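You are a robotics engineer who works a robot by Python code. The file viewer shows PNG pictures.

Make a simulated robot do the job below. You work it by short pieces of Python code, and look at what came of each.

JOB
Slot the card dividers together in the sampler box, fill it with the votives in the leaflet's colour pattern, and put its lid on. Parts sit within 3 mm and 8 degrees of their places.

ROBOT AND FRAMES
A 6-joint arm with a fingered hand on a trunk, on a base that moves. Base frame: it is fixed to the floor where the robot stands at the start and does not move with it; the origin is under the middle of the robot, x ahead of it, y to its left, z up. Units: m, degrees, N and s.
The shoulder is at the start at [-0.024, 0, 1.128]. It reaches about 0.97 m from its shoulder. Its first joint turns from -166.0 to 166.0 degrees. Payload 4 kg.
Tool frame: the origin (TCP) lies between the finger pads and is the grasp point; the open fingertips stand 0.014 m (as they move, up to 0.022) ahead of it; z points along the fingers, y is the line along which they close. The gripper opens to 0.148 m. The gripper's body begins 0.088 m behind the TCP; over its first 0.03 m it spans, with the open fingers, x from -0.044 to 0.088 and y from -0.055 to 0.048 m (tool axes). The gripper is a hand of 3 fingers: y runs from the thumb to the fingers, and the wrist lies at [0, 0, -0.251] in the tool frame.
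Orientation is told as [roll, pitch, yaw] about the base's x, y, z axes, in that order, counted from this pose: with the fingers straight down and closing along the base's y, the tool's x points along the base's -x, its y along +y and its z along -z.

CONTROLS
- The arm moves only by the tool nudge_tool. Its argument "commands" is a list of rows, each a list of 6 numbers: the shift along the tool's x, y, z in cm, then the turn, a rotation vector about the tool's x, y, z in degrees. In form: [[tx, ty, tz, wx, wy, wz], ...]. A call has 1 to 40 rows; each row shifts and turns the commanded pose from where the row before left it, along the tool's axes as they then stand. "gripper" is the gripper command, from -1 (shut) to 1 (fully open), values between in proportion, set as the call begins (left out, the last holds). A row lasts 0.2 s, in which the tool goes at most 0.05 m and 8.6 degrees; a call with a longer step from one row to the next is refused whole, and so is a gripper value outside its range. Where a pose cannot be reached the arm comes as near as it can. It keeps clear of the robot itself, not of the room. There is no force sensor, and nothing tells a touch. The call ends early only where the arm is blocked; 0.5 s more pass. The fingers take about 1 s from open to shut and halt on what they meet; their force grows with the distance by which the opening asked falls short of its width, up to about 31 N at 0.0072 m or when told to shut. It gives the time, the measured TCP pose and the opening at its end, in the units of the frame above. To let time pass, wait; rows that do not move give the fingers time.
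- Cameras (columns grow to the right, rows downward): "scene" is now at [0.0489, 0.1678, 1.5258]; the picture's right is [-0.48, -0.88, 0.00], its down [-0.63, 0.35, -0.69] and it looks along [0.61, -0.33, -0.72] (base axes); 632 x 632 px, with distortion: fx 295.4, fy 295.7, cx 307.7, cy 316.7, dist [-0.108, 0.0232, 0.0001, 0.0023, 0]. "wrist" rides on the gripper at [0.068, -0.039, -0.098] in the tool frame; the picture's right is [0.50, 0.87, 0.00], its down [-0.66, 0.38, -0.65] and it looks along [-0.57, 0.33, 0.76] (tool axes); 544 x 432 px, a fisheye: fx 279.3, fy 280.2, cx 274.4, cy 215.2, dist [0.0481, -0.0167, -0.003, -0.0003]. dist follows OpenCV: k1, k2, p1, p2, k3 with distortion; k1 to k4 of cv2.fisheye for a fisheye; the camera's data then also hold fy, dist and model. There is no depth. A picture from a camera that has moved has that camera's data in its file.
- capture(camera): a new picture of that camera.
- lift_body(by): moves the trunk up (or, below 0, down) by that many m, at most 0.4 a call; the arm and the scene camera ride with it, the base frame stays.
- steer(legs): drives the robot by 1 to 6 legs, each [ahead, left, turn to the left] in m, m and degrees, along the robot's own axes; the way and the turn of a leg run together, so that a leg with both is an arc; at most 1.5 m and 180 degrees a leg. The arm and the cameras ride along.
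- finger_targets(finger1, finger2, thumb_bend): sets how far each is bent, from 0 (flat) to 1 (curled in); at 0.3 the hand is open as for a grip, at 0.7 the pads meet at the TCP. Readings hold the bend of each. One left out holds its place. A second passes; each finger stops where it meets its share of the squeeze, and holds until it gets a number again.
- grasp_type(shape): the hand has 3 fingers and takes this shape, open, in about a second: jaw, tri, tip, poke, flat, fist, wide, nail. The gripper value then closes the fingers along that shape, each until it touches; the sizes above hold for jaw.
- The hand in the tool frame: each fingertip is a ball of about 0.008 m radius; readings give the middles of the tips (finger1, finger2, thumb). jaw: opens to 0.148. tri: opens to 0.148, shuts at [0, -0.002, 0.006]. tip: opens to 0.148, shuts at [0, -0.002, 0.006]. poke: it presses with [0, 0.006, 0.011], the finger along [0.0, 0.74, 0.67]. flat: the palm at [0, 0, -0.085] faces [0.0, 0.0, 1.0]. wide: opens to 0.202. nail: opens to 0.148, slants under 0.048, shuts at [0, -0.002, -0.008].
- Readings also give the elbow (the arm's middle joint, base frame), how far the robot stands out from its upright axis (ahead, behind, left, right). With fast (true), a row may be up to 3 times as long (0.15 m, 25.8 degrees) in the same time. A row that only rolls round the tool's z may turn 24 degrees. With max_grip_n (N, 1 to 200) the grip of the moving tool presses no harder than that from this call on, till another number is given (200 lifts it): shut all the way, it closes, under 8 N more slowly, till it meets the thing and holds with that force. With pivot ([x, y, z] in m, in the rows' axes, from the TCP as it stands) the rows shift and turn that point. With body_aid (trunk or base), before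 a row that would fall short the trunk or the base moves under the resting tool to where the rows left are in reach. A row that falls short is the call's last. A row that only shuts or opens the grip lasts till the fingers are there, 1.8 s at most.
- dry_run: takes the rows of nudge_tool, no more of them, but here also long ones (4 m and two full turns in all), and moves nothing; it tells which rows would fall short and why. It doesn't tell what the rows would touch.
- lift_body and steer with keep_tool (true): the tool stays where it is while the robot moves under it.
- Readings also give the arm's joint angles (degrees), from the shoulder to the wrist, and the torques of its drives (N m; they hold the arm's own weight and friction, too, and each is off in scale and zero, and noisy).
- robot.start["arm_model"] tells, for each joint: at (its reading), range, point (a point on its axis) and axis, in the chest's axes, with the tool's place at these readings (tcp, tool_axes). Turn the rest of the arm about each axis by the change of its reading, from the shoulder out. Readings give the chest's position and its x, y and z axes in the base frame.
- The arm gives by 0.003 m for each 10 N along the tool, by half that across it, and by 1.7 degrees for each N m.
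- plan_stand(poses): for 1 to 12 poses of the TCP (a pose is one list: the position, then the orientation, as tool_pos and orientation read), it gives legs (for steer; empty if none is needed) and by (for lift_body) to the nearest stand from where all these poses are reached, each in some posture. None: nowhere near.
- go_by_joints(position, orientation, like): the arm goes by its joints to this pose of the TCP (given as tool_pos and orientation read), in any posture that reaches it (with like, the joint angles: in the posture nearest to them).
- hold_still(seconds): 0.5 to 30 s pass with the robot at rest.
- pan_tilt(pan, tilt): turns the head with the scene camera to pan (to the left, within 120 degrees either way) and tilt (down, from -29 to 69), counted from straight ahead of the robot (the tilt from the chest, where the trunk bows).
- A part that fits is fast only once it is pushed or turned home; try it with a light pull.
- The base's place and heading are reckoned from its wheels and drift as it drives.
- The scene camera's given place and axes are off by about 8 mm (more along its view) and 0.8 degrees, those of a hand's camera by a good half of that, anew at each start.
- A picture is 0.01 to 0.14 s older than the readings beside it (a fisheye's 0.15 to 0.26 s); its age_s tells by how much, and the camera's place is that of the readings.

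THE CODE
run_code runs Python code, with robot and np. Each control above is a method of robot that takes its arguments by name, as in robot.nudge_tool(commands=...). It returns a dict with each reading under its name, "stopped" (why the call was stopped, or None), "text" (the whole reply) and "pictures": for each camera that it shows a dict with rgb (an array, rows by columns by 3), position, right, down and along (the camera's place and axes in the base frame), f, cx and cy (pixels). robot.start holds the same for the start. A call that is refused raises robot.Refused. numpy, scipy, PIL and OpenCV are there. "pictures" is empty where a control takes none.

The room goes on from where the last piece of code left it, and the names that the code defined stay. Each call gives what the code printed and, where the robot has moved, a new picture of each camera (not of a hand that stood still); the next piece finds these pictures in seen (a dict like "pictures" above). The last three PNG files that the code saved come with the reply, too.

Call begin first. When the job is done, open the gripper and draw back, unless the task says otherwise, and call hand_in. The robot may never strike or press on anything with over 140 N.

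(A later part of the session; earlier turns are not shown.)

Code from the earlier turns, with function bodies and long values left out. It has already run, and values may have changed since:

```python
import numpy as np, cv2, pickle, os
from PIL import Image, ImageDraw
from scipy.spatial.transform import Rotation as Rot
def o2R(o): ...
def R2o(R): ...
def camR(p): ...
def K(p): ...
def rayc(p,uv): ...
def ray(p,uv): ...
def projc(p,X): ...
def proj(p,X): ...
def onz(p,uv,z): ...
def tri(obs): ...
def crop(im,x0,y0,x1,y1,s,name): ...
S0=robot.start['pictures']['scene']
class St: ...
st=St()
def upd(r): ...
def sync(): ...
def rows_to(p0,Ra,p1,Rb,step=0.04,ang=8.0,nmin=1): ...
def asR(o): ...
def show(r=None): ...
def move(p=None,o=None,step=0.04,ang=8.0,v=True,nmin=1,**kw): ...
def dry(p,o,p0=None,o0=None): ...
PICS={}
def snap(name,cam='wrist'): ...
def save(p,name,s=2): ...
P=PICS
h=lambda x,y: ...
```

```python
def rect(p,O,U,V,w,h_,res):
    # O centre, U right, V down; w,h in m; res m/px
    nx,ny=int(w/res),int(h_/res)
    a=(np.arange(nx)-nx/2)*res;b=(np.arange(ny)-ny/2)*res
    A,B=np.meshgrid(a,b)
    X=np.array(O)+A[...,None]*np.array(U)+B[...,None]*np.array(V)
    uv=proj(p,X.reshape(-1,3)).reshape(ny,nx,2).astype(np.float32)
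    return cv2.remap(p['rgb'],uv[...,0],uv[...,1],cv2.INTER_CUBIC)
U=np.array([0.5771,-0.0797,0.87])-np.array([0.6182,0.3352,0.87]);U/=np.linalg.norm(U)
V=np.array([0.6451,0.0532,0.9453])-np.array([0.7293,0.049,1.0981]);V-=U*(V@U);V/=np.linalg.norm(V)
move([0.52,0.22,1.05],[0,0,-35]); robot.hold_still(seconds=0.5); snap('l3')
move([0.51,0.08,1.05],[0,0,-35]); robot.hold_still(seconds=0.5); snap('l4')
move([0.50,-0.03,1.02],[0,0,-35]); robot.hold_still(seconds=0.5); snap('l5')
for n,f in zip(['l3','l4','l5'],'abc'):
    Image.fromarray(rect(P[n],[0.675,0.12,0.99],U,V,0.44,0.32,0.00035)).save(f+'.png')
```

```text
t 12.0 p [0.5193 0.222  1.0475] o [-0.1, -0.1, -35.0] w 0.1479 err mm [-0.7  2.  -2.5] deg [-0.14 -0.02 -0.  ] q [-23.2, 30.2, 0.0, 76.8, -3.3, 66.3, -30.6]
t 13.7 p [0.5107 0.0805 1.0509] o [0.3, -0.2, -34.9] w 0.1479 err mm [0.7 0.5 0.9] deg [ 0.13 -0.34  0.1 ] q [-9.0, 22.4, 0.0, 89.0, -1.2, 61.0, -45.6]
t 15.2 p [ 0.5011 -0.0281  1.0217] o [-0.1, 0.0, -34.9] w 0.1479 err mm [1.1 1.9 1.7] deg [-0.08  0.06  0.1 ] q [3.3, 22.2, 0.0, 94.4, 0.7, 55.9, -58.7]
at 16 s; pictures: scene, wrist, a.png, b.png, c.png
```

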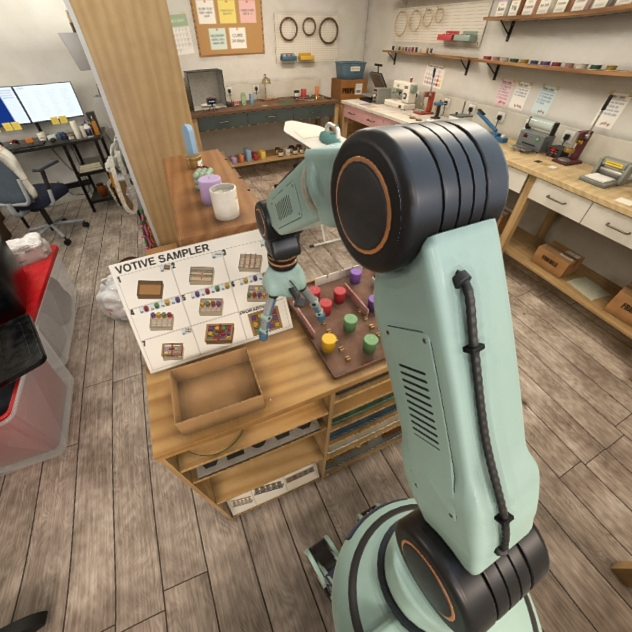

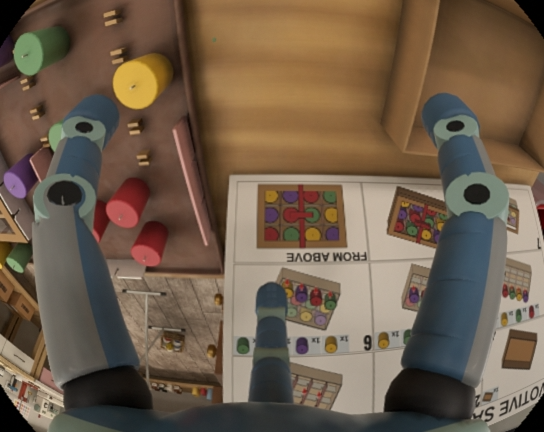

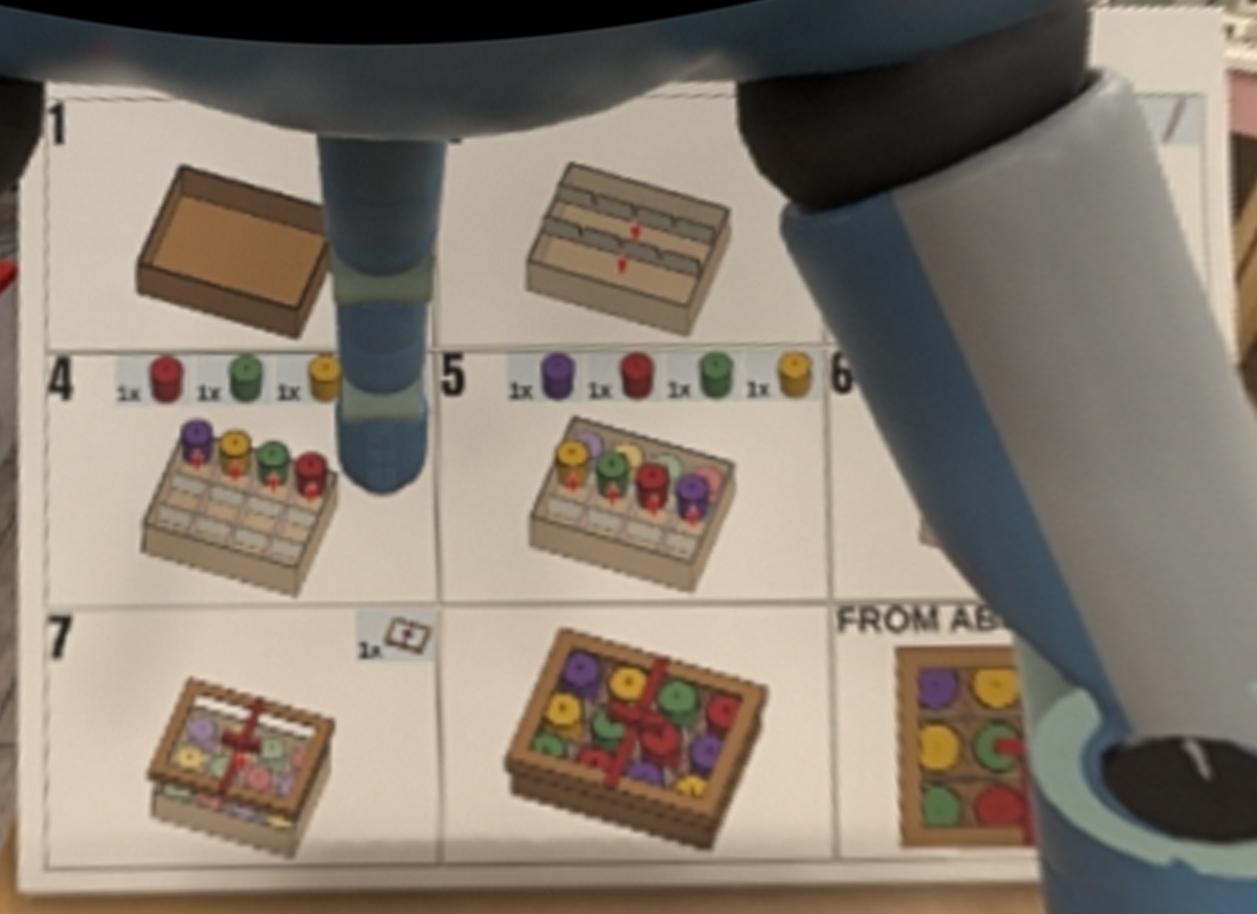

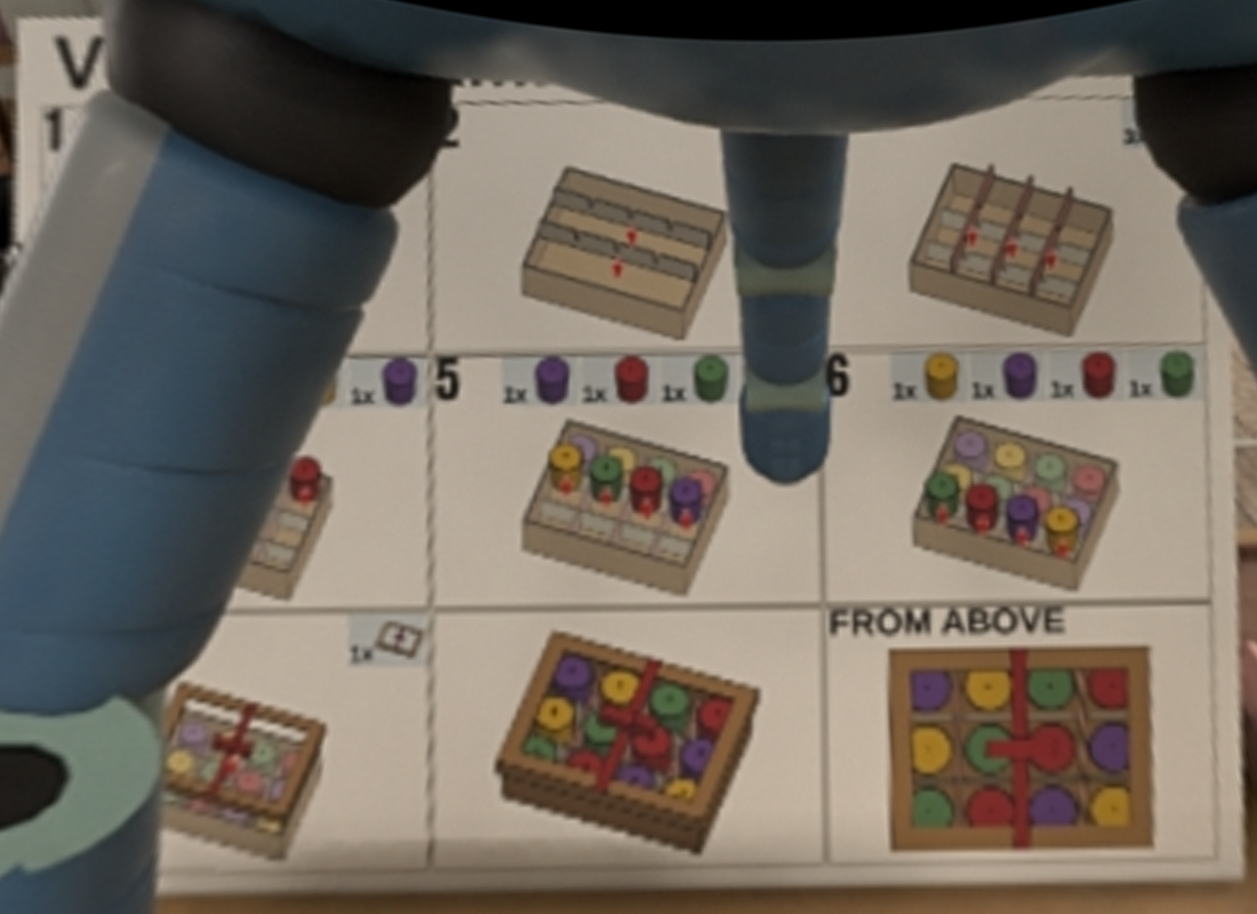

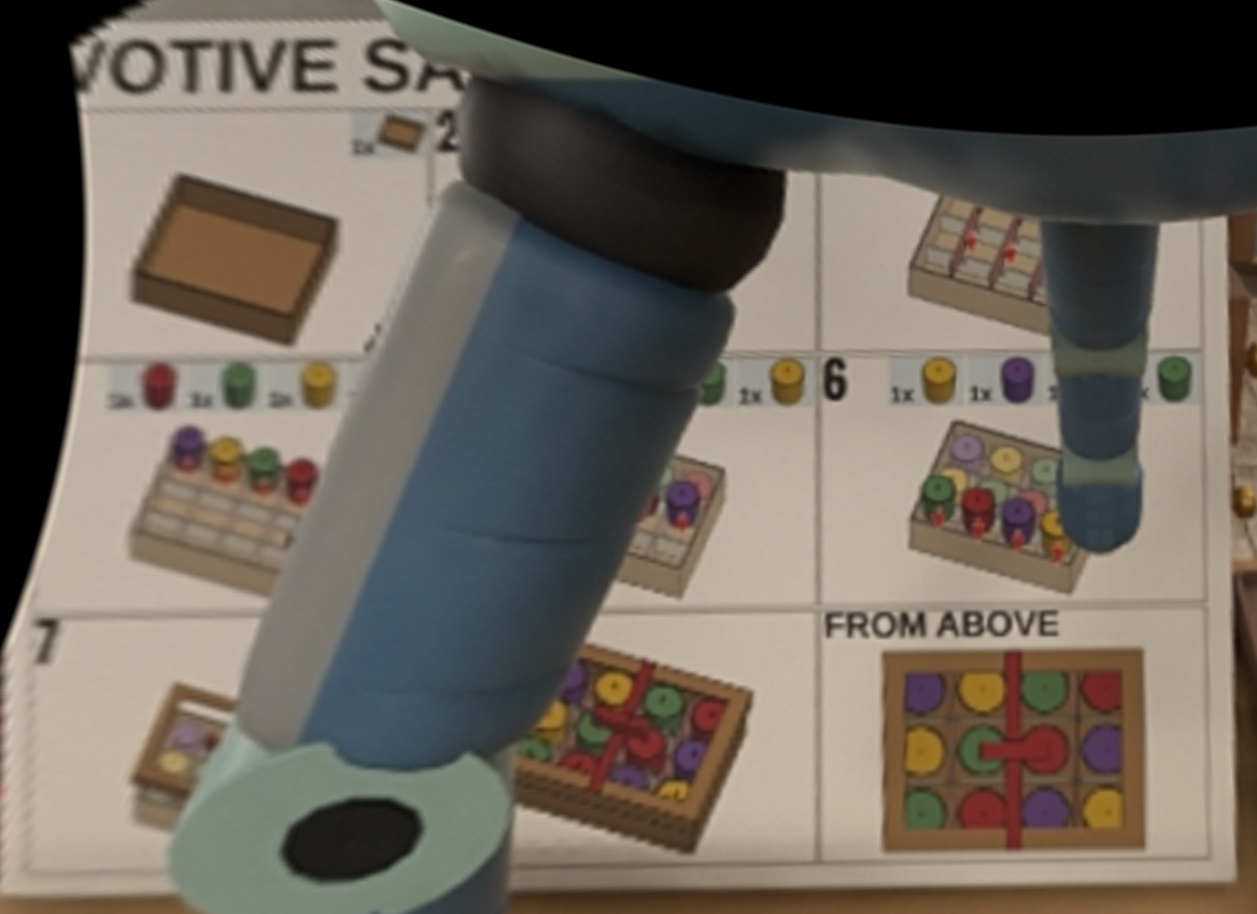

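```python
def top(p,c,z,w,h_,res,grid=0.05):
    im=rect(p,[c[0],c[1],z],[0,-1,0],[-1,0,0],w,h_,res).copy()
    ny,nx=im.shape[:2]
    if grid:
        for y in np.arange(np.ceil((c[1]-w/2)/grid)*grid,c[1]+w/2,grid):
            u=int(round(nx/2-(y-c[1])/res)); cv2.line(im,(u,0),(u,12),(0,255,255),1); cv2.putText(im,'%.2f'%y,(u-18,26),0,0.45,(0,255,255),1)
            for x in np.arange(np.ceil((c[0]-h_/2)/grid)*grid,c[0]+h_/2,grid):
                v=int(round(ny/2-(x-c[0])/res)); cv2.drawMarker(im,(u,v),(0,255,255),0,5,1)
        for x in np.arange(np.ceil((c[0]-h_/2)/grid)*grid,c[0]+h_/2,grid):
            v=int(round(ny/2-(x-c[0])/res)); cv2.putText(im,'%.2f'%x,(2,v+4),0,0.45,(0,255,255),1)
    return im
for n in P:
    p=P[n]; print(n,p['tR'].T@(p['position']-p['tp']),Rot.from_matrix(p['tR'].T@camR(p)).as_rotvec(degrees=True))
print(tri([(P['t1'],h(637,395)),(P['t2'],h(359,264))]),tri([(P['t1'],h(654,538)),(P['t2'],h(442,456))]))
print(tri([(P['t1'],h(556,527)),(P['t2'],h(352,449))]),tri([(P['t1'],h(778,305)),(P['t2'],h(551,161))]))
Image.fromarray(top(P['t0'],(0.55,-0.35),0.905,0.6,0.48,0.0005)).save('a.png')
Image.fromarray(top(P['t1'],(0.55,-0.35),0.905,0.6,0.48,0.0005)).save('b.png')
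```

```text
t0 [ 0.068  -0.0398 -0.0982] [-36.9623 -21.2737  57.19  ]
t1 [ 0.0691 -0.0376 -0.1017] [-36.8307 -21.4528  57.2207]
t2 [ 0.0677 -0.0399 -0.0993] [-37.0978 -21.189   57.4537]
t3 [ 0.0678 -0.038  -0.098 ] [-37.2815 -21.1467  57.446 ]
l1 [ 0.0668 -0.04   -0.0979] [-36.9317 -21.1392  57.2112]
l2 [ 0.0687 -0.0397 -0.1004] [-36.9813 -21.0831  57.5012]
l3 [ 0.0691 -0.0382 -0.1001] [-37.2355 -21.3151  57.3905]
l4 [ 0.0693 -0.037  -0.0986] [-36.5892 -21.4835  57.2863]
l5 [ 0.0686 -0.0385 -0.0966] [-37.0785 -21.376   57.3731]
(array([ 0.5275, -0.344 ,  0.9212]), [0.5, 0.6]) (array([ 0.6094, -0.2712,  0.9209]), [0.2, 0.2])
(array([ 0.6526, -0.3144,  0.8986]), [0.3, 0.3]) (array([ 0.4635, -0.2907,  0.8796]), [0.1, 0.2])
at 16 s; pictures: a.png, b.png
```

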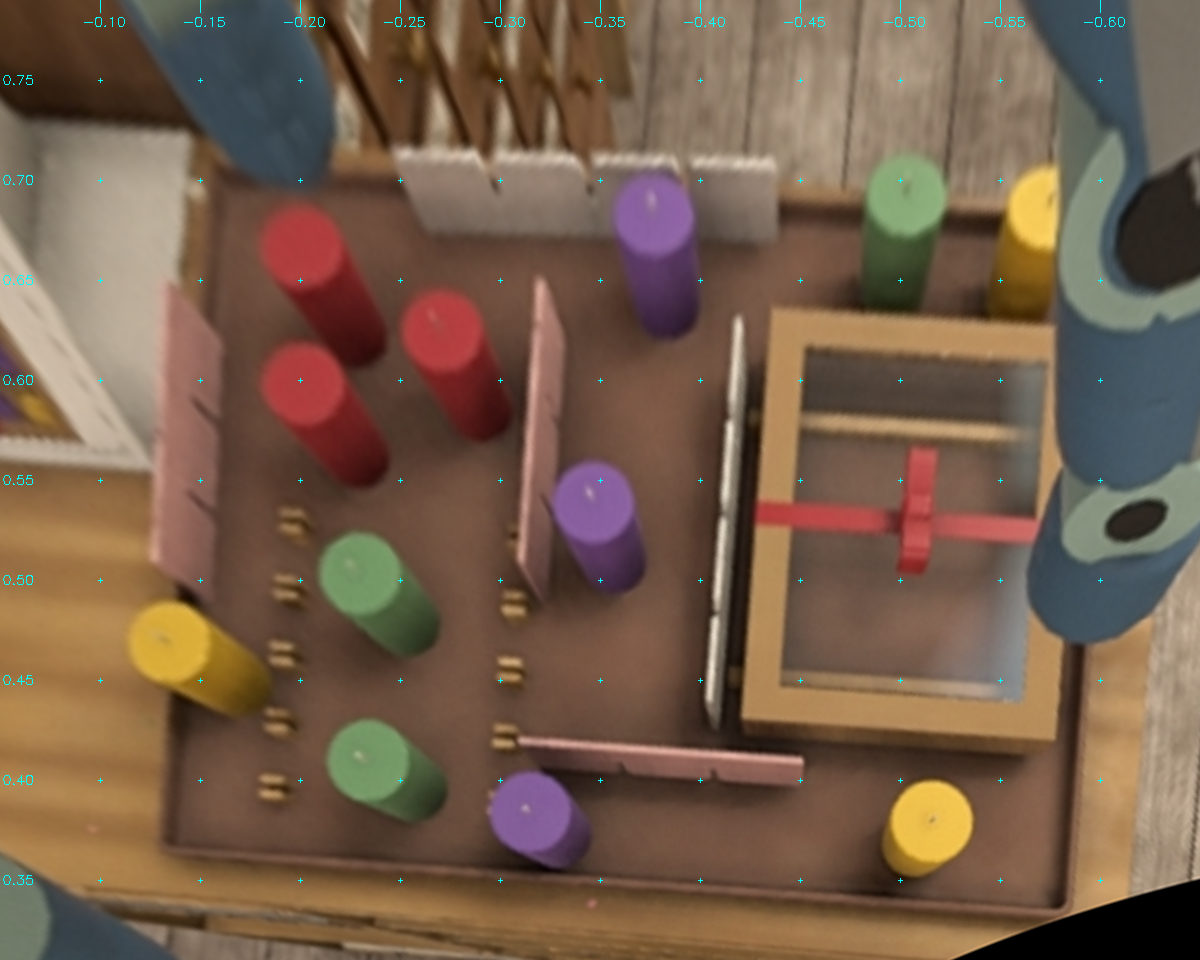

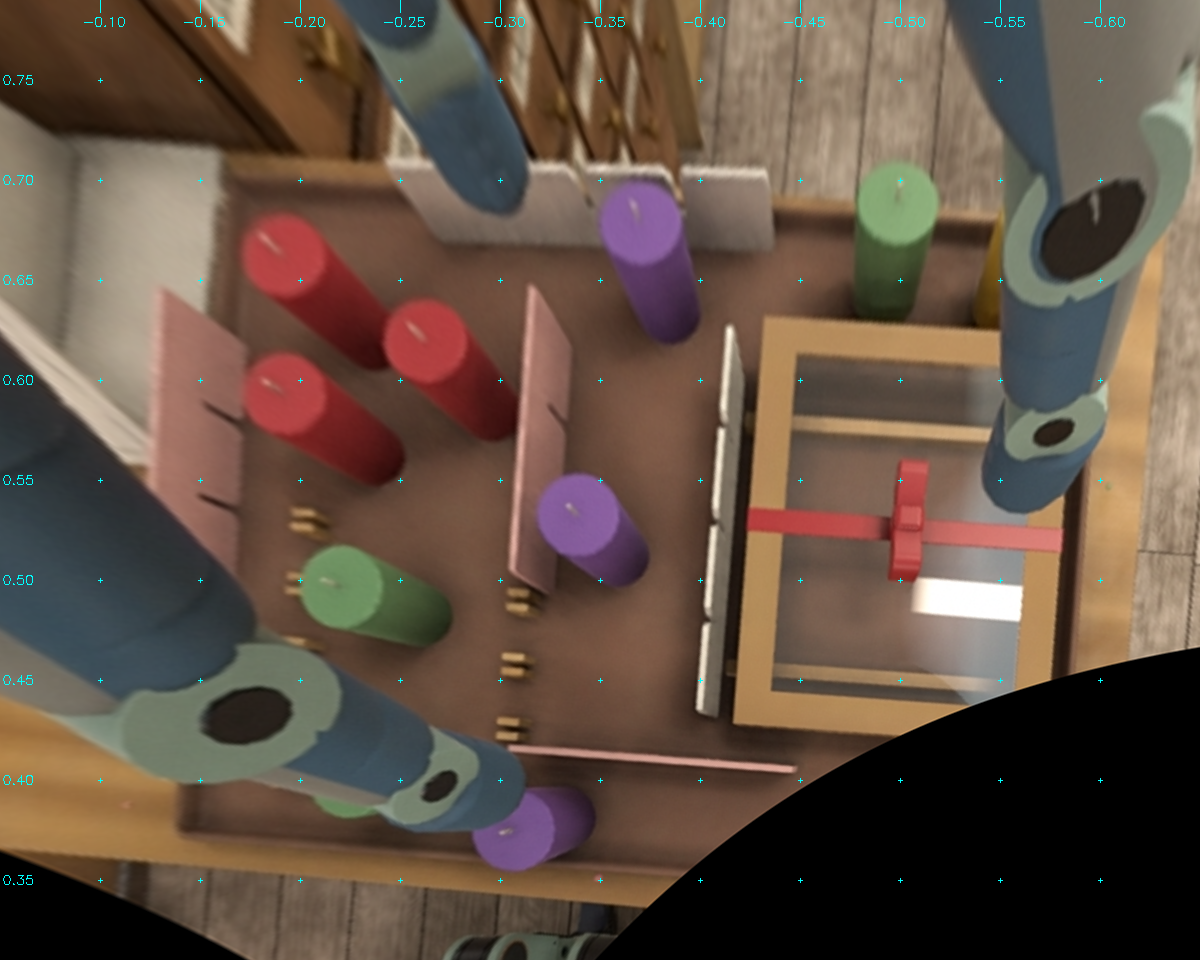

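```python
poses=[[0.68,-0.57,0.90,0,0,-30],[0.68,-0.57,1.0,0,0,-30],[0.71,-0.34,0.9,0,0,-90],[0.71,-0.34,1.0,0,0,-90],[0.53,0.26,0.9,0,0,-30],[0.53,0.26,1.0,0,0,-30],[0.40,0.11,0.9,0,0,-30],[0.38,-0.31,0.9,0,0,0],[0.38,-0.31,1.0,0,0,0]]
r=robot.plan_stand(poses=poses); print(r['text'])
print(dry([0.68,-0.57,0.92],[0,0,-30]))
print(dry([0.71,-0.34,0.92],[0,0,-30]))
print(st.r['text'])
```

```text
legs: None
by: None
would fall short: row 4, 5, 6 (row 4: the arm is stretched; short by 0.047 m and 0.0 degrees; no clear posture reaches the last pose from here; it does with the base 0.212 m ahead and -0.212 to the left; with body_aid the robot looks for a place from which the rows are in reach)
fingertips at the last pose, as now bent (base frame): [[0.639, -0.499, 0.912], [0.762, -0.57, 0.912], [0.639, -0.641, 0.912]]
would fall short: row 3, 4 (row 3: the arm is stretched; short by 0.011 m and 0.0 degrees; no clear posture reaches the last pose from here; it does with the base 0.2 m ahead and 0.0 to the left; with body_aid the robot looks for a place from which the rows are in reach)
fingertips at the last pose, as now bent (base frame): [[0.669, -0.269, 0.912], [0.792, -0.34, 0.912], [0.669, -0.411, 0.912]]
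clock: 15.2
tool_pos: [0.5011, -0.0281, 1.0217]
orientation: [-0.1, 0.0, -34.9]
gripper_width: 0.1479
shape: jaw
bend: [0.3, 0.3, 0.3]
fingertips: [[0.0712, 0.0407, 0.0061], [-0.0704, 0.0407, 0.0055], [0.0001, -0.0815, 0.0063]]
joint angles: [3.3, 22.2, 0.0, 94.4, 0.7, 55.9, -58.7]
joint torques: [-0.58, -19.76, -0.03, -5.26, -0.04, 0.15, -0.1]
elbow: [0.1921, -0.0094, 1.4317]
joints allow a turn about the tool's z of: [230.0, -110.0]
trunk travel left (down, up): [-0.277, 0.04]
robot x, y, heading: [0.002, 0.0004, -0.1]
stands out: [0.593, 0.276, 0.359, 0.26]
chest position: [-0.0539, 0.0001, 1.1314]
chest axes: [[0.9915, 0.0001, -0.1302], [-0.0001, 1.0, 0.0], [0.1302, 0.0, 0.9915]]
head pan, tilt: [-28.8, 46.2]
at 16 s; pictures: scene, wrist
```

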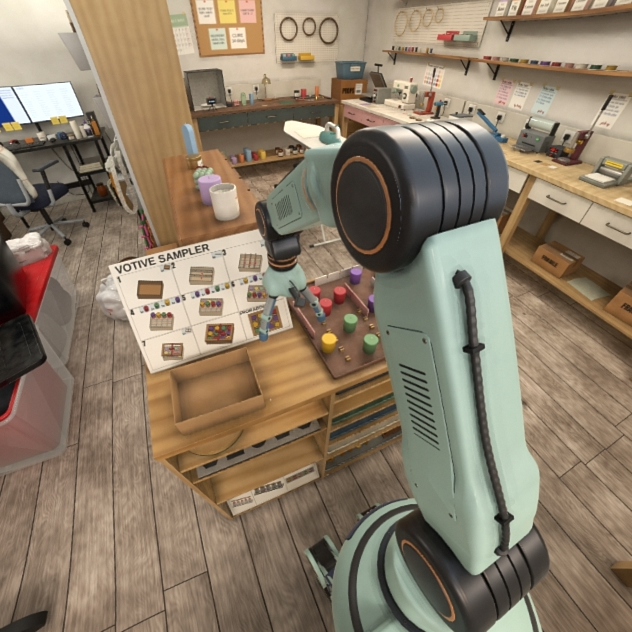

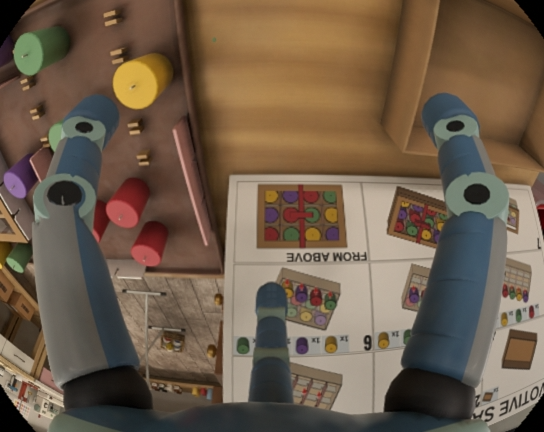

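```python
A=[[0.52,0.25,0.9,0,0,-30],[0.52,0.25,0.98,0,0,-30],[0.40,0.11,0.9,0,0,-30]]
for nm,ex in [('longfar',[[0.70,-0.34,0.9,0,0,-90],[0.70,-0.34,0.98,0,0,-90]]),('greenfar',[[0.68,-0.495,0.9,0,0,-90],[0.68,-0.495,0.98,0,0,-90]]),('yelfar',[[0.675,-0.565,0.9,0,0,-90],[0.675,-0.565,0.98,0,0,-90]]),('lid',[[0.52,-0.5,0.9,0,0,-90],[0.52,-0.5,1.0,0,0,-90]])]:
    print(nm,robot.plan_stand(poses=A+ex)['text'].replace('\n',' '),'| alone:',robot.plan_stand(poses=ex)['text'].replace('\n',' '))
```

```text
longfar legs: None by: None | alone: legs: [[1.05, -0.45, 0.0]] by: 0.0
greenfar legs: None by: None | alone: legs: [[0.45, -0.975, 0.0]] by: 0.0
yelfar legs: None by: None | alone: legs: [[0.225, -0.9, 0.0]] by: 0.0
lid legs: [[0.075, 0.0, 0.0], [0.0, 0.0, 30.0]] by: 0.0 | alone: legs: [[0.0, -0.375, 0.0]] by: 0.0
at 16 s; pictures: scene, wrist
```

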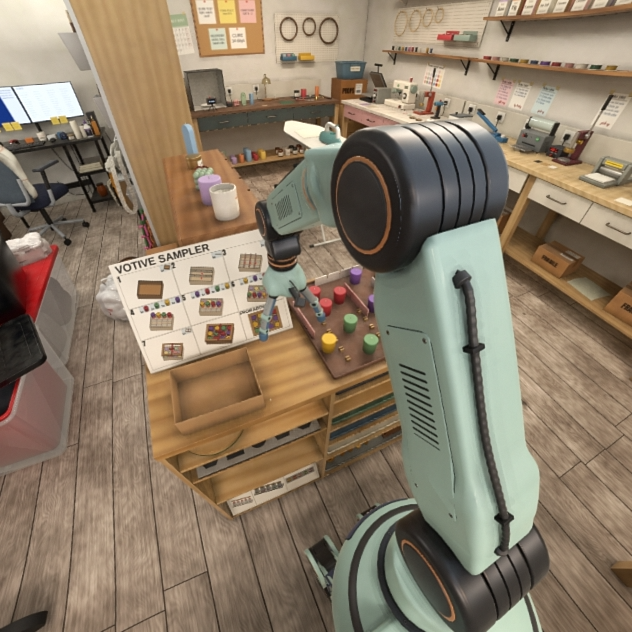

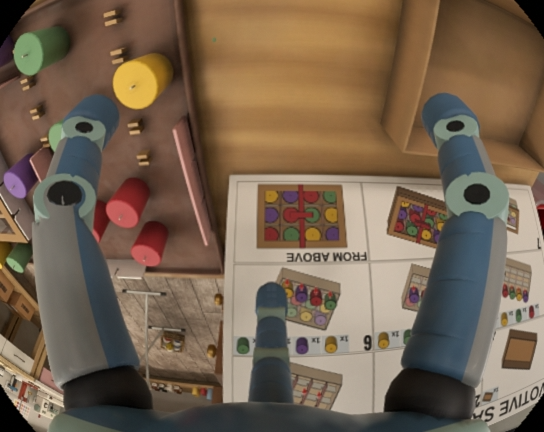

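```python
AM=robot.start['arm_model']
lib2=r'''
def fk_chest(q):
    R=np.eye(3);t=np.zeros(3)
    for i in range(7):
        a=np.array(AM['axis'][i],float)
        if np.linalg.norm(a)<0.5: continue
        a/=np.linalg.norm(a);c=np.array(AM['point'][i])
        Ri=Rot.from_rotvec(a*np.radians(q[i]-AM['at'][i])).as_matrix()
        t=t+R@(c-Ri@c);R=R@Ri
    return R@np.array(AM['tcp'])+t,R@np.array(AM['tool_axes']).T
def fk(rd,q=None):
    p,R=fk_chest(rd['joint angles'] if q is None else q); C=np.array(rd['chest axes']).T
    return np.array(rd['chest position'])+C@p,C@R
def snap(name,cam='wrist'):
    r=robot.capture(camera=cam); p=r['pictures'][cam]
    if 'tool_pos' in r: upd(r)
    p=dict(p); p['tp']=st.p.copy(); p['tR']=st.R.copy(); p['cp']=st.cp.copy(); p['cR']=st.cR.copy(); p['rd']={k:v for k,v in st.r.items() if k not in('pictures','text')}
    PICS[name]=p; return p
'''
open('lib2.py','w').write(lib2); exec(lib2)
for n,p in P.items():
    a,R=fk(p['rd']); print(n,np.round((a-p['tp'])*1000,1),np.round(Rot.from_matrix(R@p['tR'].T).as_rotvec(degrees=True),2), np.round((p['position']-(a+R@np.array([0.068,-0.039,-0.098])))*1000,1))
move([0.40,-0.15,1.22],[0,0,-35])
for by in (-0.08,-0.08):
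    r=upd(robot.lift_body(by=by)); print(r['tool_pos'],r['orientation'],r['chest position'],r['chest axes'][0],r['stands out'],r['trunk travel left (down, up)'],r['joint angles'])
```

```text
t0 [-0.4  0.3  0.2] [-0.01 -0.03  0.18] [ 0.3 -0.9  0.1]
t1 [-0.5 -0.3  1.3] [-0.05  0.1   0.11] [-0.9  1.7  2.3]
t2 [0.1 0.3 0.6] [-0.01  0.01  0.01] [ 0.1 -1.3  0.7]
t3 [ 0.3  0.4 -0.1] [ 0.11 -0.02  0.01] [-0.1  0.8  0.2]
l1 [ 0.6  0.1 -0.2] [-0.01 -0.01  0.04] [ 0.  -1.5  0.2]
l2 [-0.5  0.4  0.5] [ 0.05  0.08 -0.16] [-0.6 -0.7  1.7]
l3 [ 0.2 -0.8 -0.1] [ 0.01  0.12 -0.04] [-0.9  2.   2. ]
l4 [ 0.2  0.7 -1.1] [0.02 0.14 0.01] [-0.4  1.7  1.6]
l5 [ 0.2 -0.  -0.5] [ 0.23 -0.1  -0.06] [-0.2  1.1 -0.8]
t 17.6 p [ 0.4013 -0.1492  1.2191] o [0.1, 0.0, -35.0] w 0.1479 err mm [ 1.3  0.8 -0.9] deg [ 0.08 -0.06 -0.  ] q [21.8, 3.0, 0.0, 89.6, 2.9, 80.3, -77.2]
[0.4018, -0.1491, 1.1387] [0.0, 0.1, -34.9] [-0.0659, 0.0004, 1.0506] [0.9836, 0.0, -0.1804] [0.492, 0.309, 0.359, 0.26] [-0.197, 0.12] [22.0, 2.4, 0.0, 86.3, 3.8, 81.7, -77.3]
[0.3996, -0.1508, 1.0589] [0.1, 0.0, -34.9] [-0.0631, 0.0003, 0.975] [0.9781, 0.0, -0.2081] [0.492, 0.317, 0.359, 0.26] [-0.117, 0.2] [22.9, 0.5, 0.0, 87.4, 4.6, 80.9, -78.2]
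at 21 s; pictures: scene, wrist
```

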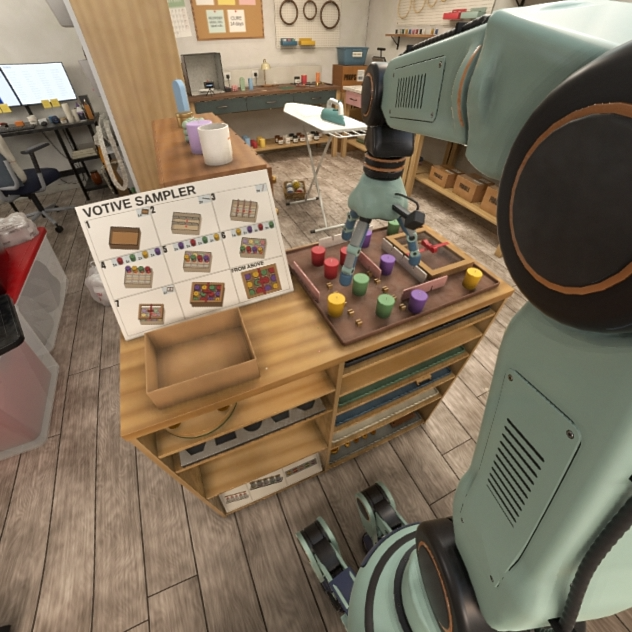

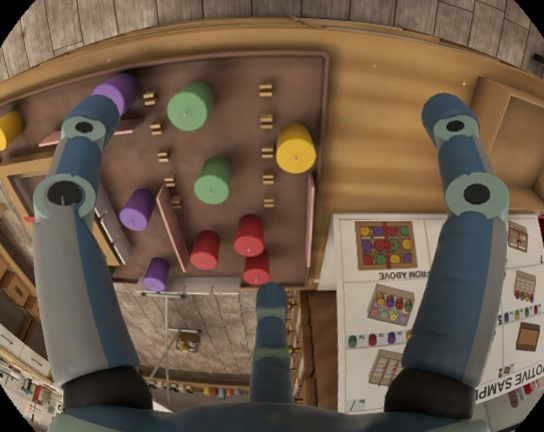

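```python
for by in (0.16,0.04):
    r=upd(robot.lift_body(by=by)); print(r['tool_pos'],r['orientation'],r['chest position'],r['chest axes'][0],r['stands out'],r['trunk travel left (down, up)'],r['joint angles'],r['robot x, y, heading'],r['stopped'])
sync()
```

```text
[0.3985, -0.1503, 1.2185] [-0.1, -0.1, -35.0] [-0.0569, -0.0004, 1.129] [0.9915, 0.0, -0.1304] [0.49, 0.278, 0.36, 0.26] [-0.277, 0.04] [21.7, 3.0, 0.0, 89.4, 2.7, 80.6, -77.0] [0.0019, 0.0004, -0.1] None
[0.399, -0.1488, 1.2587] [0.0, -0.1, -34.9] [-0.0368, -0.0, 1.1709] [0.9979, 0.0, -0.0655] [0.49, 0.26, 0.359, 0.26] [-0.317, 0.0] [21.3, 3.8, 0.0, 93.4, 1.3, 79.2, -76.6] [0.0019, 0.0004, -0.1] None
at 24 s; pictures: scene, wrist
```

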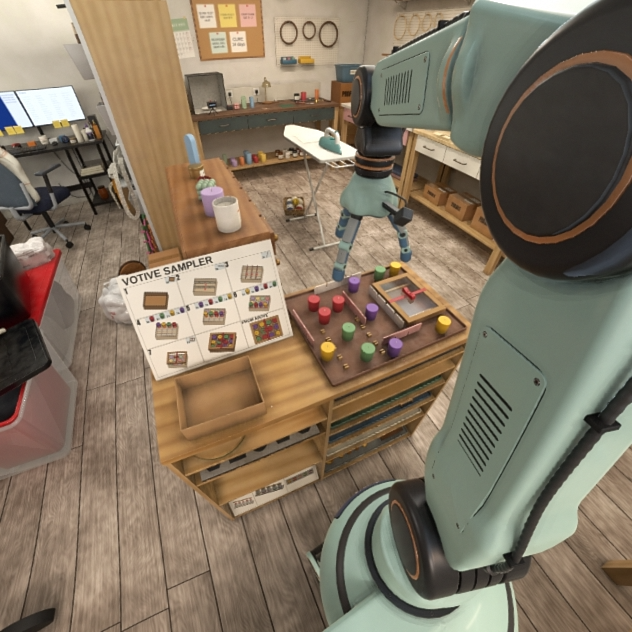

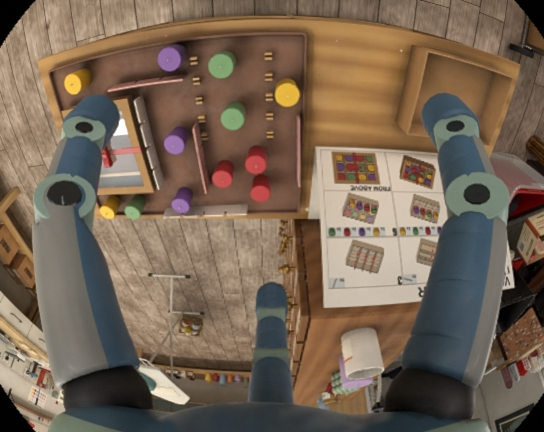

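```python
snap('hi0'); snap('hi0s','scene')
Image.fromarray(top(P['hi0'],(0.52,-0.12),0.858,1.1,0.55,0.0009)).save('a.png')
for q4 in (2,10,20,30,40):
    p,R=fk_chest([0,80,0,q4,0,0,0]); w=p-R[:,2]*0.251; print(q4,np.linalg.norm(w-np.array([0.03,0,0])))
crop(P['hi0s']['rgb'],280,320,520,632,3,'b.png')
```

```text
2 0.7210156063183354
10 0.7236883217990682
20 0.722079195257158
30 0.7149834946380381
40 0.7024554910625489
at 24 s; pictures: a.png, b.png
```

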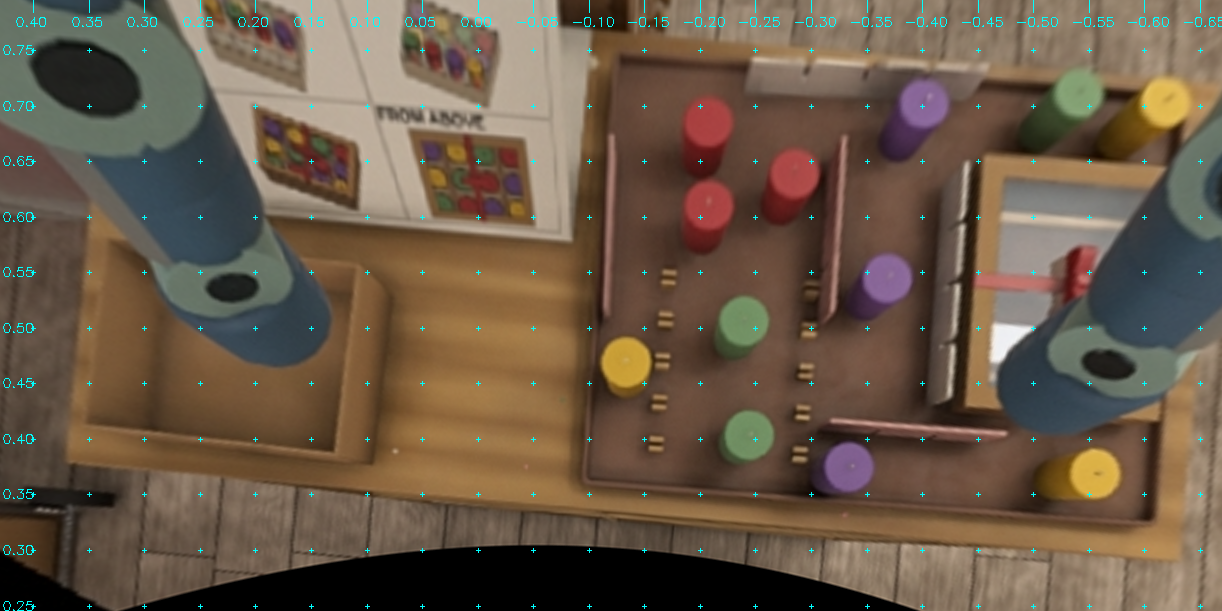

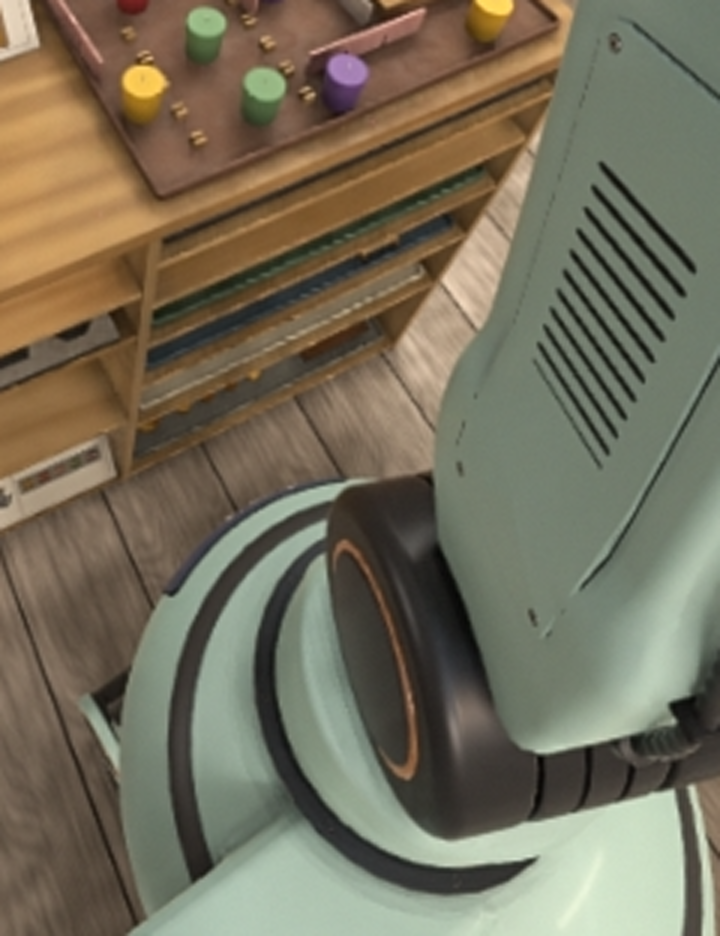

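```python
r=upd(robot.steer(legs=[[0.0,-0.17,0],[0.03,0,0]])); print(r['text']); sync()
snap('hi1')
Image.fromarray(top(P['hi1'],(0.52,-0.12),0.858,1.1,0.55,0.0009)).save('a.png')
```

```text
clock: 27.5
tool_pos: [0.4302, -0.3229, 1.2595]
orientation: [0.0, 0.0, -35.0]
gripper_width: 0.1479
shape: jaw
bend: [0.3, 0.3, 0.3]
fingertips: [[0.0712, 0.0407, 0.0061], [-0.0704, 0.0407, 0.0055], [0.0001, -0.0815, 0.0063]]
joint angles: [21.3, 4.0, 0.0, 93.1, 1.3, 79.5, -76.6]
joint torques: [0.12, -12.75, -0.13, -6.17, 0.01, 0.16, -0.13]
elbow: [0.1077, -0.1968, 1.5382]
trunk travel left (down, up): [-0.317, 0.0]
robot x, y, heading: [0.028, -0.1693, -0.3]
stands out: [0.491, 0.26, 0.36, 0.26]
chest position: [-0.0059, -0.1724, 1.1709]
chest axes: [[0.9978, -0.0012, -0.066], [0.0012, 1.0, -0.0001], [0.066, 0.0, 0.9978]]
head pan, tilt: [-28.8, 46.2]
at 27 s; pictures: scene, wrist, a.png
```

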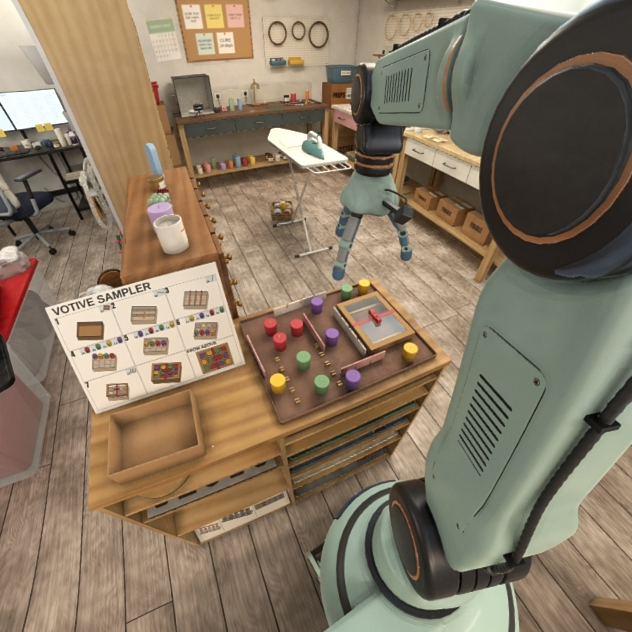

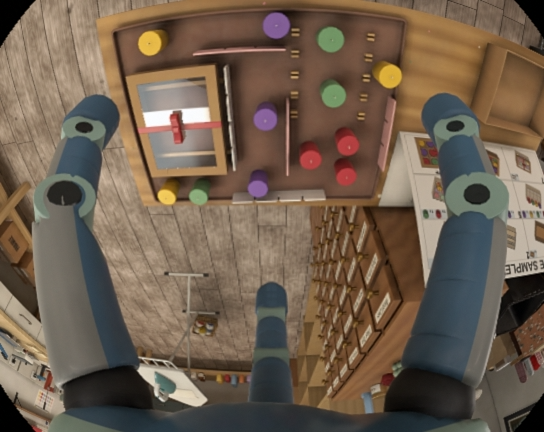

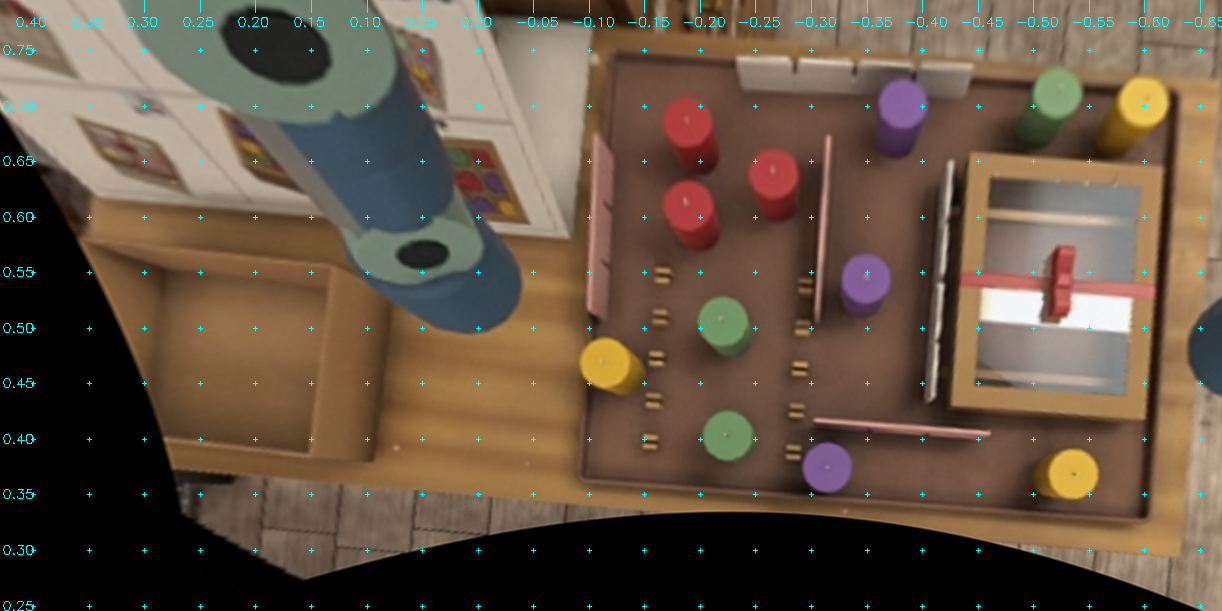

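```python
def tiltR(yaw,t):
    # tilt so that the camera looks more straight down (t>0)
    ax=np.array([0.5,0.866,0])
    return o2R([0,0,yaw])@Rot.from_rotvec(ax*np.radians(t)).as_matrix()
print((tiltR(-35,25)@np.array([-0.57,0.33,0.76])))
def view(name,p,o,**kw):
    move(p,o,v=False,**kw); robot.hold_still(seconds=0.5); s=snap(name)
    e=(st.p-st.cp)*1000
    print(name,np.round(e,1),np.round(np.degrees(Rot.from_matrix(st.R@st.cR.T).as_rotvec()),2),st.r['joint angles'],st.r['chest position'])
    return s
seq=[((0.48,-0.33,1.10),(-35,0)),((0.48,-0.38,1.05),(0,0)),((0.50,-0.38,1.05),(35,0)),((0.50,-0.36,1.05),(35,25)),((0.46,-0.30,1.05),(-35,22)),((0.52,-0.28,1.04),(-35,0)),
((0.52,-0.28,1.04),(-80,0)),((0.52,-0.28,1.04),(-125,0)),((0.52,-0.26,1.05),(-125,25)),((0.56,-0.30,1.04),(-170,0)),((0.60,-0.32,1.04),(-215,0)),((0.62,-0.32,1.05),(-215,30))]
for i,(p,(y,t)) in enumerate(seq):
    R=tiltR(y,t)
    d=dry(p,R)
    if not d.startswith('every'): print(i,d); break
    view('c%d'%i,p,R)
Image.fromarray(np.vstack([np.hstack([cv2.resize(P['c%d'%(4*j+i)]['rgb'],None,fx=0.6,fy=0.6,interpolation=cv2.INTER_AREA) for i in range(4)]) for j in range(3)])).save('a.png')
```

```text
[ 0.2748 -0.0233 -0.9671]
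c0 [ 2.6  1.3 -1.6] [ 0.06  0.08 -0.  ] [19.3, 18.0, 0.0, 101.1, 1.4, 57.5, -75.1] [-0.0045, -0.1721, 1.1714]
c1 [-0.1 -0.5  0. ] [0.3 0.1 0.1] [25.0, 24.0, 0.0, 100.7, 2.3, 52.1, -116.6] [-0.0044, -0.1722, 1.1714]
c2 [-0.2  0.   1.4] [-0.08 -0.06  0.2 ] [23.9, 26.2, 0.0, 96.9, 1.9, 53.5, -150.1] [-0.0045, -0.1721, 1.1714]
c3 [ 1.1  1.3 -1.1] [-0.16  0.29 -0.21] [9.9, 29.3, 0.0, 95.5, -27.1, 61.5, -119.6] [-0.0042, -0.1722, 1.1714]
c4 [ 0.5  0.1 -1.5] [-0.09  0.16  0.27] [14.5, 31.2, 0.0, 91.4, -3.0, 75.6, -68.6] [-0.0043, -0.1721, 1.1714]
c5 [ 0.7 -0.5 -2.2] [-0.27  0.31  0.3 ] [12.4, 25.6, 0.0, 99.8, 0.6, 51.1, -68.0] [-0.0044, -0.1721, 1.1714]
c6 [ 0.4 -0.6 -0.7] [-0.17  0.38  0.1 ] [12.3, 25.5, 0.0, 99.6, 0.8, 51.5, -23.0] [-0.0044, -0.1721, 1.1714]
c7 [-0.2  0.2  0.5] [-0.19  0.25  0.1 ] [12.3, 25.4, 0.0, 99.9, 0.7, 51.3, 22.1] [-0.0044, -0.1722, 1.1714]
c8 [-0.7  0.5 -2.2] [-0.18 -0.12  0.22] [21.8, 28.5, 0.0, 97.3, 28.9, 61.5, -3.5] [-0.0045, -0.1722, 1.1714]
c9 [-0.9  0.4 -0.2] [-0.08 -0.12 -0.1 ] [13.6, 31.0, 0.0, 90.1, 1.0, 55.2, 65.9] [-0.0044, -0.1721, 1.1714]
c10 [-0.3  0.9 -2.6] [-0.06 -0.08 -0.2 ] [14.5, 37.3, 0.0, 78.6, 1.1, 60.3, 110.1] [-0.0044, -0.1722, 1.1714]
c11 [ 0.3  0.3 -1. ] [-0.15 -0.19  0.09] [16.3, 25.3, 0.0, 105.2, 22.2, 17.3, 89.4] [-0.0045, -0.1722, 1.1714]
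at 52 s; pictures: scene, wrist, a.png
```

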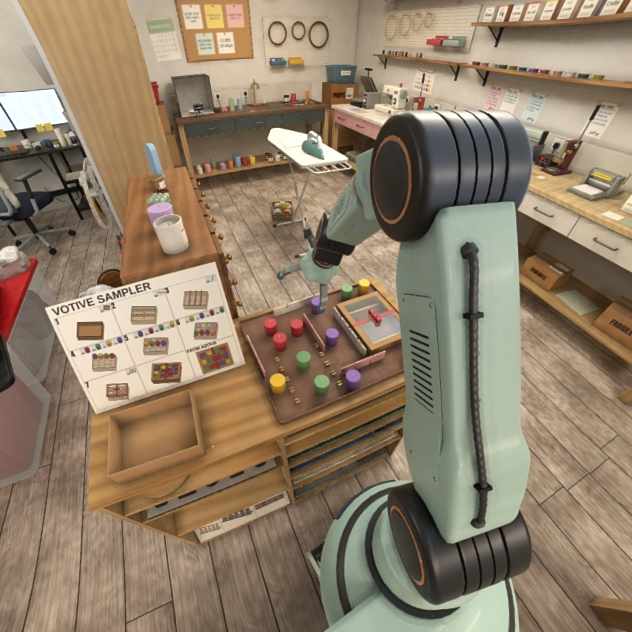

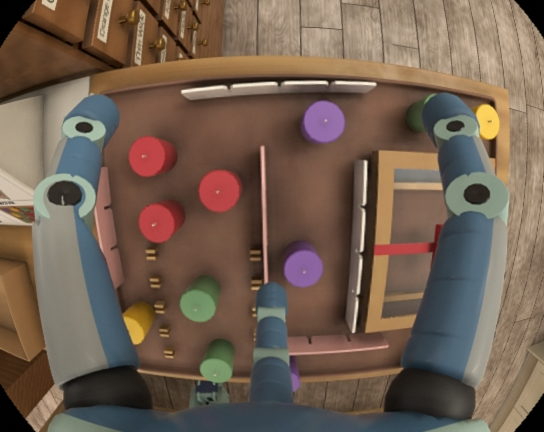

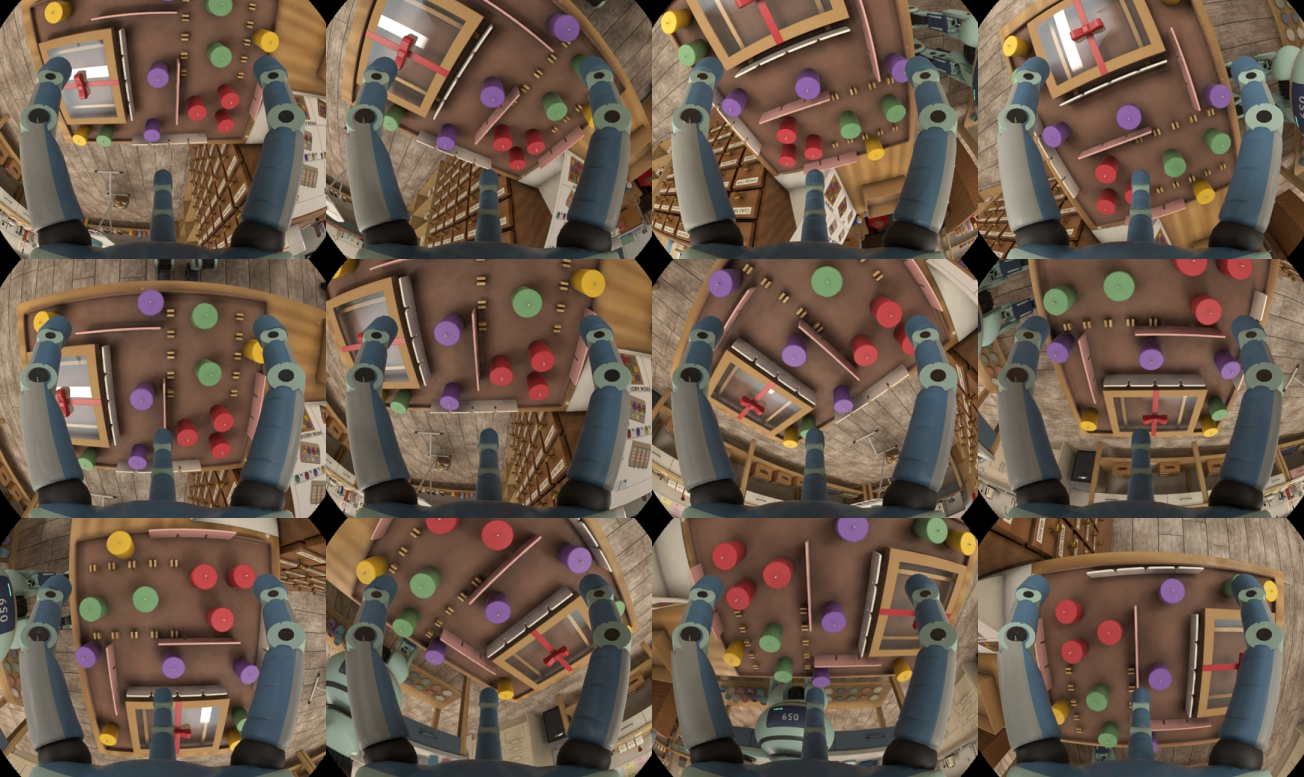

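```python
seq=[((0.50,-0.20,1.06),(-215,0)),((0.48,-0.05,1.04),(-170,0)),((0.47,0.16,1.02),(-215,0)),((0.50,0.18,1.02),(-215,25)),((0.47,0.18,1.02),(-170,0)),((0.46,0.17,1.02),(-125,0)),((0.46,0.16,1.02),(-80,0)),
((0.45,0.18,1.02),(-35,0)),((0.43,0.18,1.02),(-35,20)),((0.46,0.17,1.02),(10,0)),((0.46,0.15,1.02),(55,0)),((0.46,0.03,1.03),(20,0)),((0.46,-0.04,1.04),(-35,0)),((0.48,-0.13,1.04),(-35,0))]
for i,(p,(y,t)) in enumerate(seq):
    R=tiltR(y,t)
    d=dry(p,R)
    if not d.startswith('every'): print(i,d); break
    view('c%d'%(i+12),p,R)
Image.fromarray(np.vstack([np.hstack([cv2.resize(P['c%d'%(4*j+i+12)]['rgb'],None,fx=0.6,fy=0.6,interpolation=cv2.INTER_AREA) for i in range(4)]) for j in range(3)])).save('a.png')
```

```text
c12 [-1.   0.5  0.8] [-0.22  0.03  0.1 ] [3.2, 19.5, 0.0, 105.8, 0.0, 51.1, 121.6] [-0.0044, -0.1723, 1.1714]
c13 [-1.1 -1.1 -3.4] [-0.03  0.2   0.  ] [-15.3, 21.0, 0.0, 107.9, -1.3, 47.7, 96.2] [-0.0044, -0.1725, 1.1714]
c14 [-0.1 -0.1 -1.4] [-0.25  0.17  0.2 ] [-37.4, 34.1, 0.0, 89.5, -3.2, 53.6, 164.1] [-0.0056, -0.1722, 1.1721]
3 would fall short: row 1, 2 (row 1: joint 6 at its end (1 is at the shoulder); short by 0.004 m and 3.0 degrees; another posture of the arm reaches the last pose; with body_aid the robot looks for a place from which the rows are in reach)
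fingertips at the last pose, as now bent (base frame): [[0.533, 0.106, 1.031], [0.428, 0.186, 0.979], [0.545, 0.248, 1.03]]
Traceback (most recent call last):
  File "code16", line 9, in <module>
    Image.fromarray(np.vstack([np.hstack([cv2.resize(P['c%d'%(4*j+i+12)]['rgb'],None,fx=0.6,fy=0.6,interpolation=cv2.INTER_AREA) for i in range(4)]) for j in range(3)])).save('a.png')
                                                     ~^^^^^^^^^^^^^^^^^^
KeyError: 'c15'
at 58 s; pictures: scene, wrist
```

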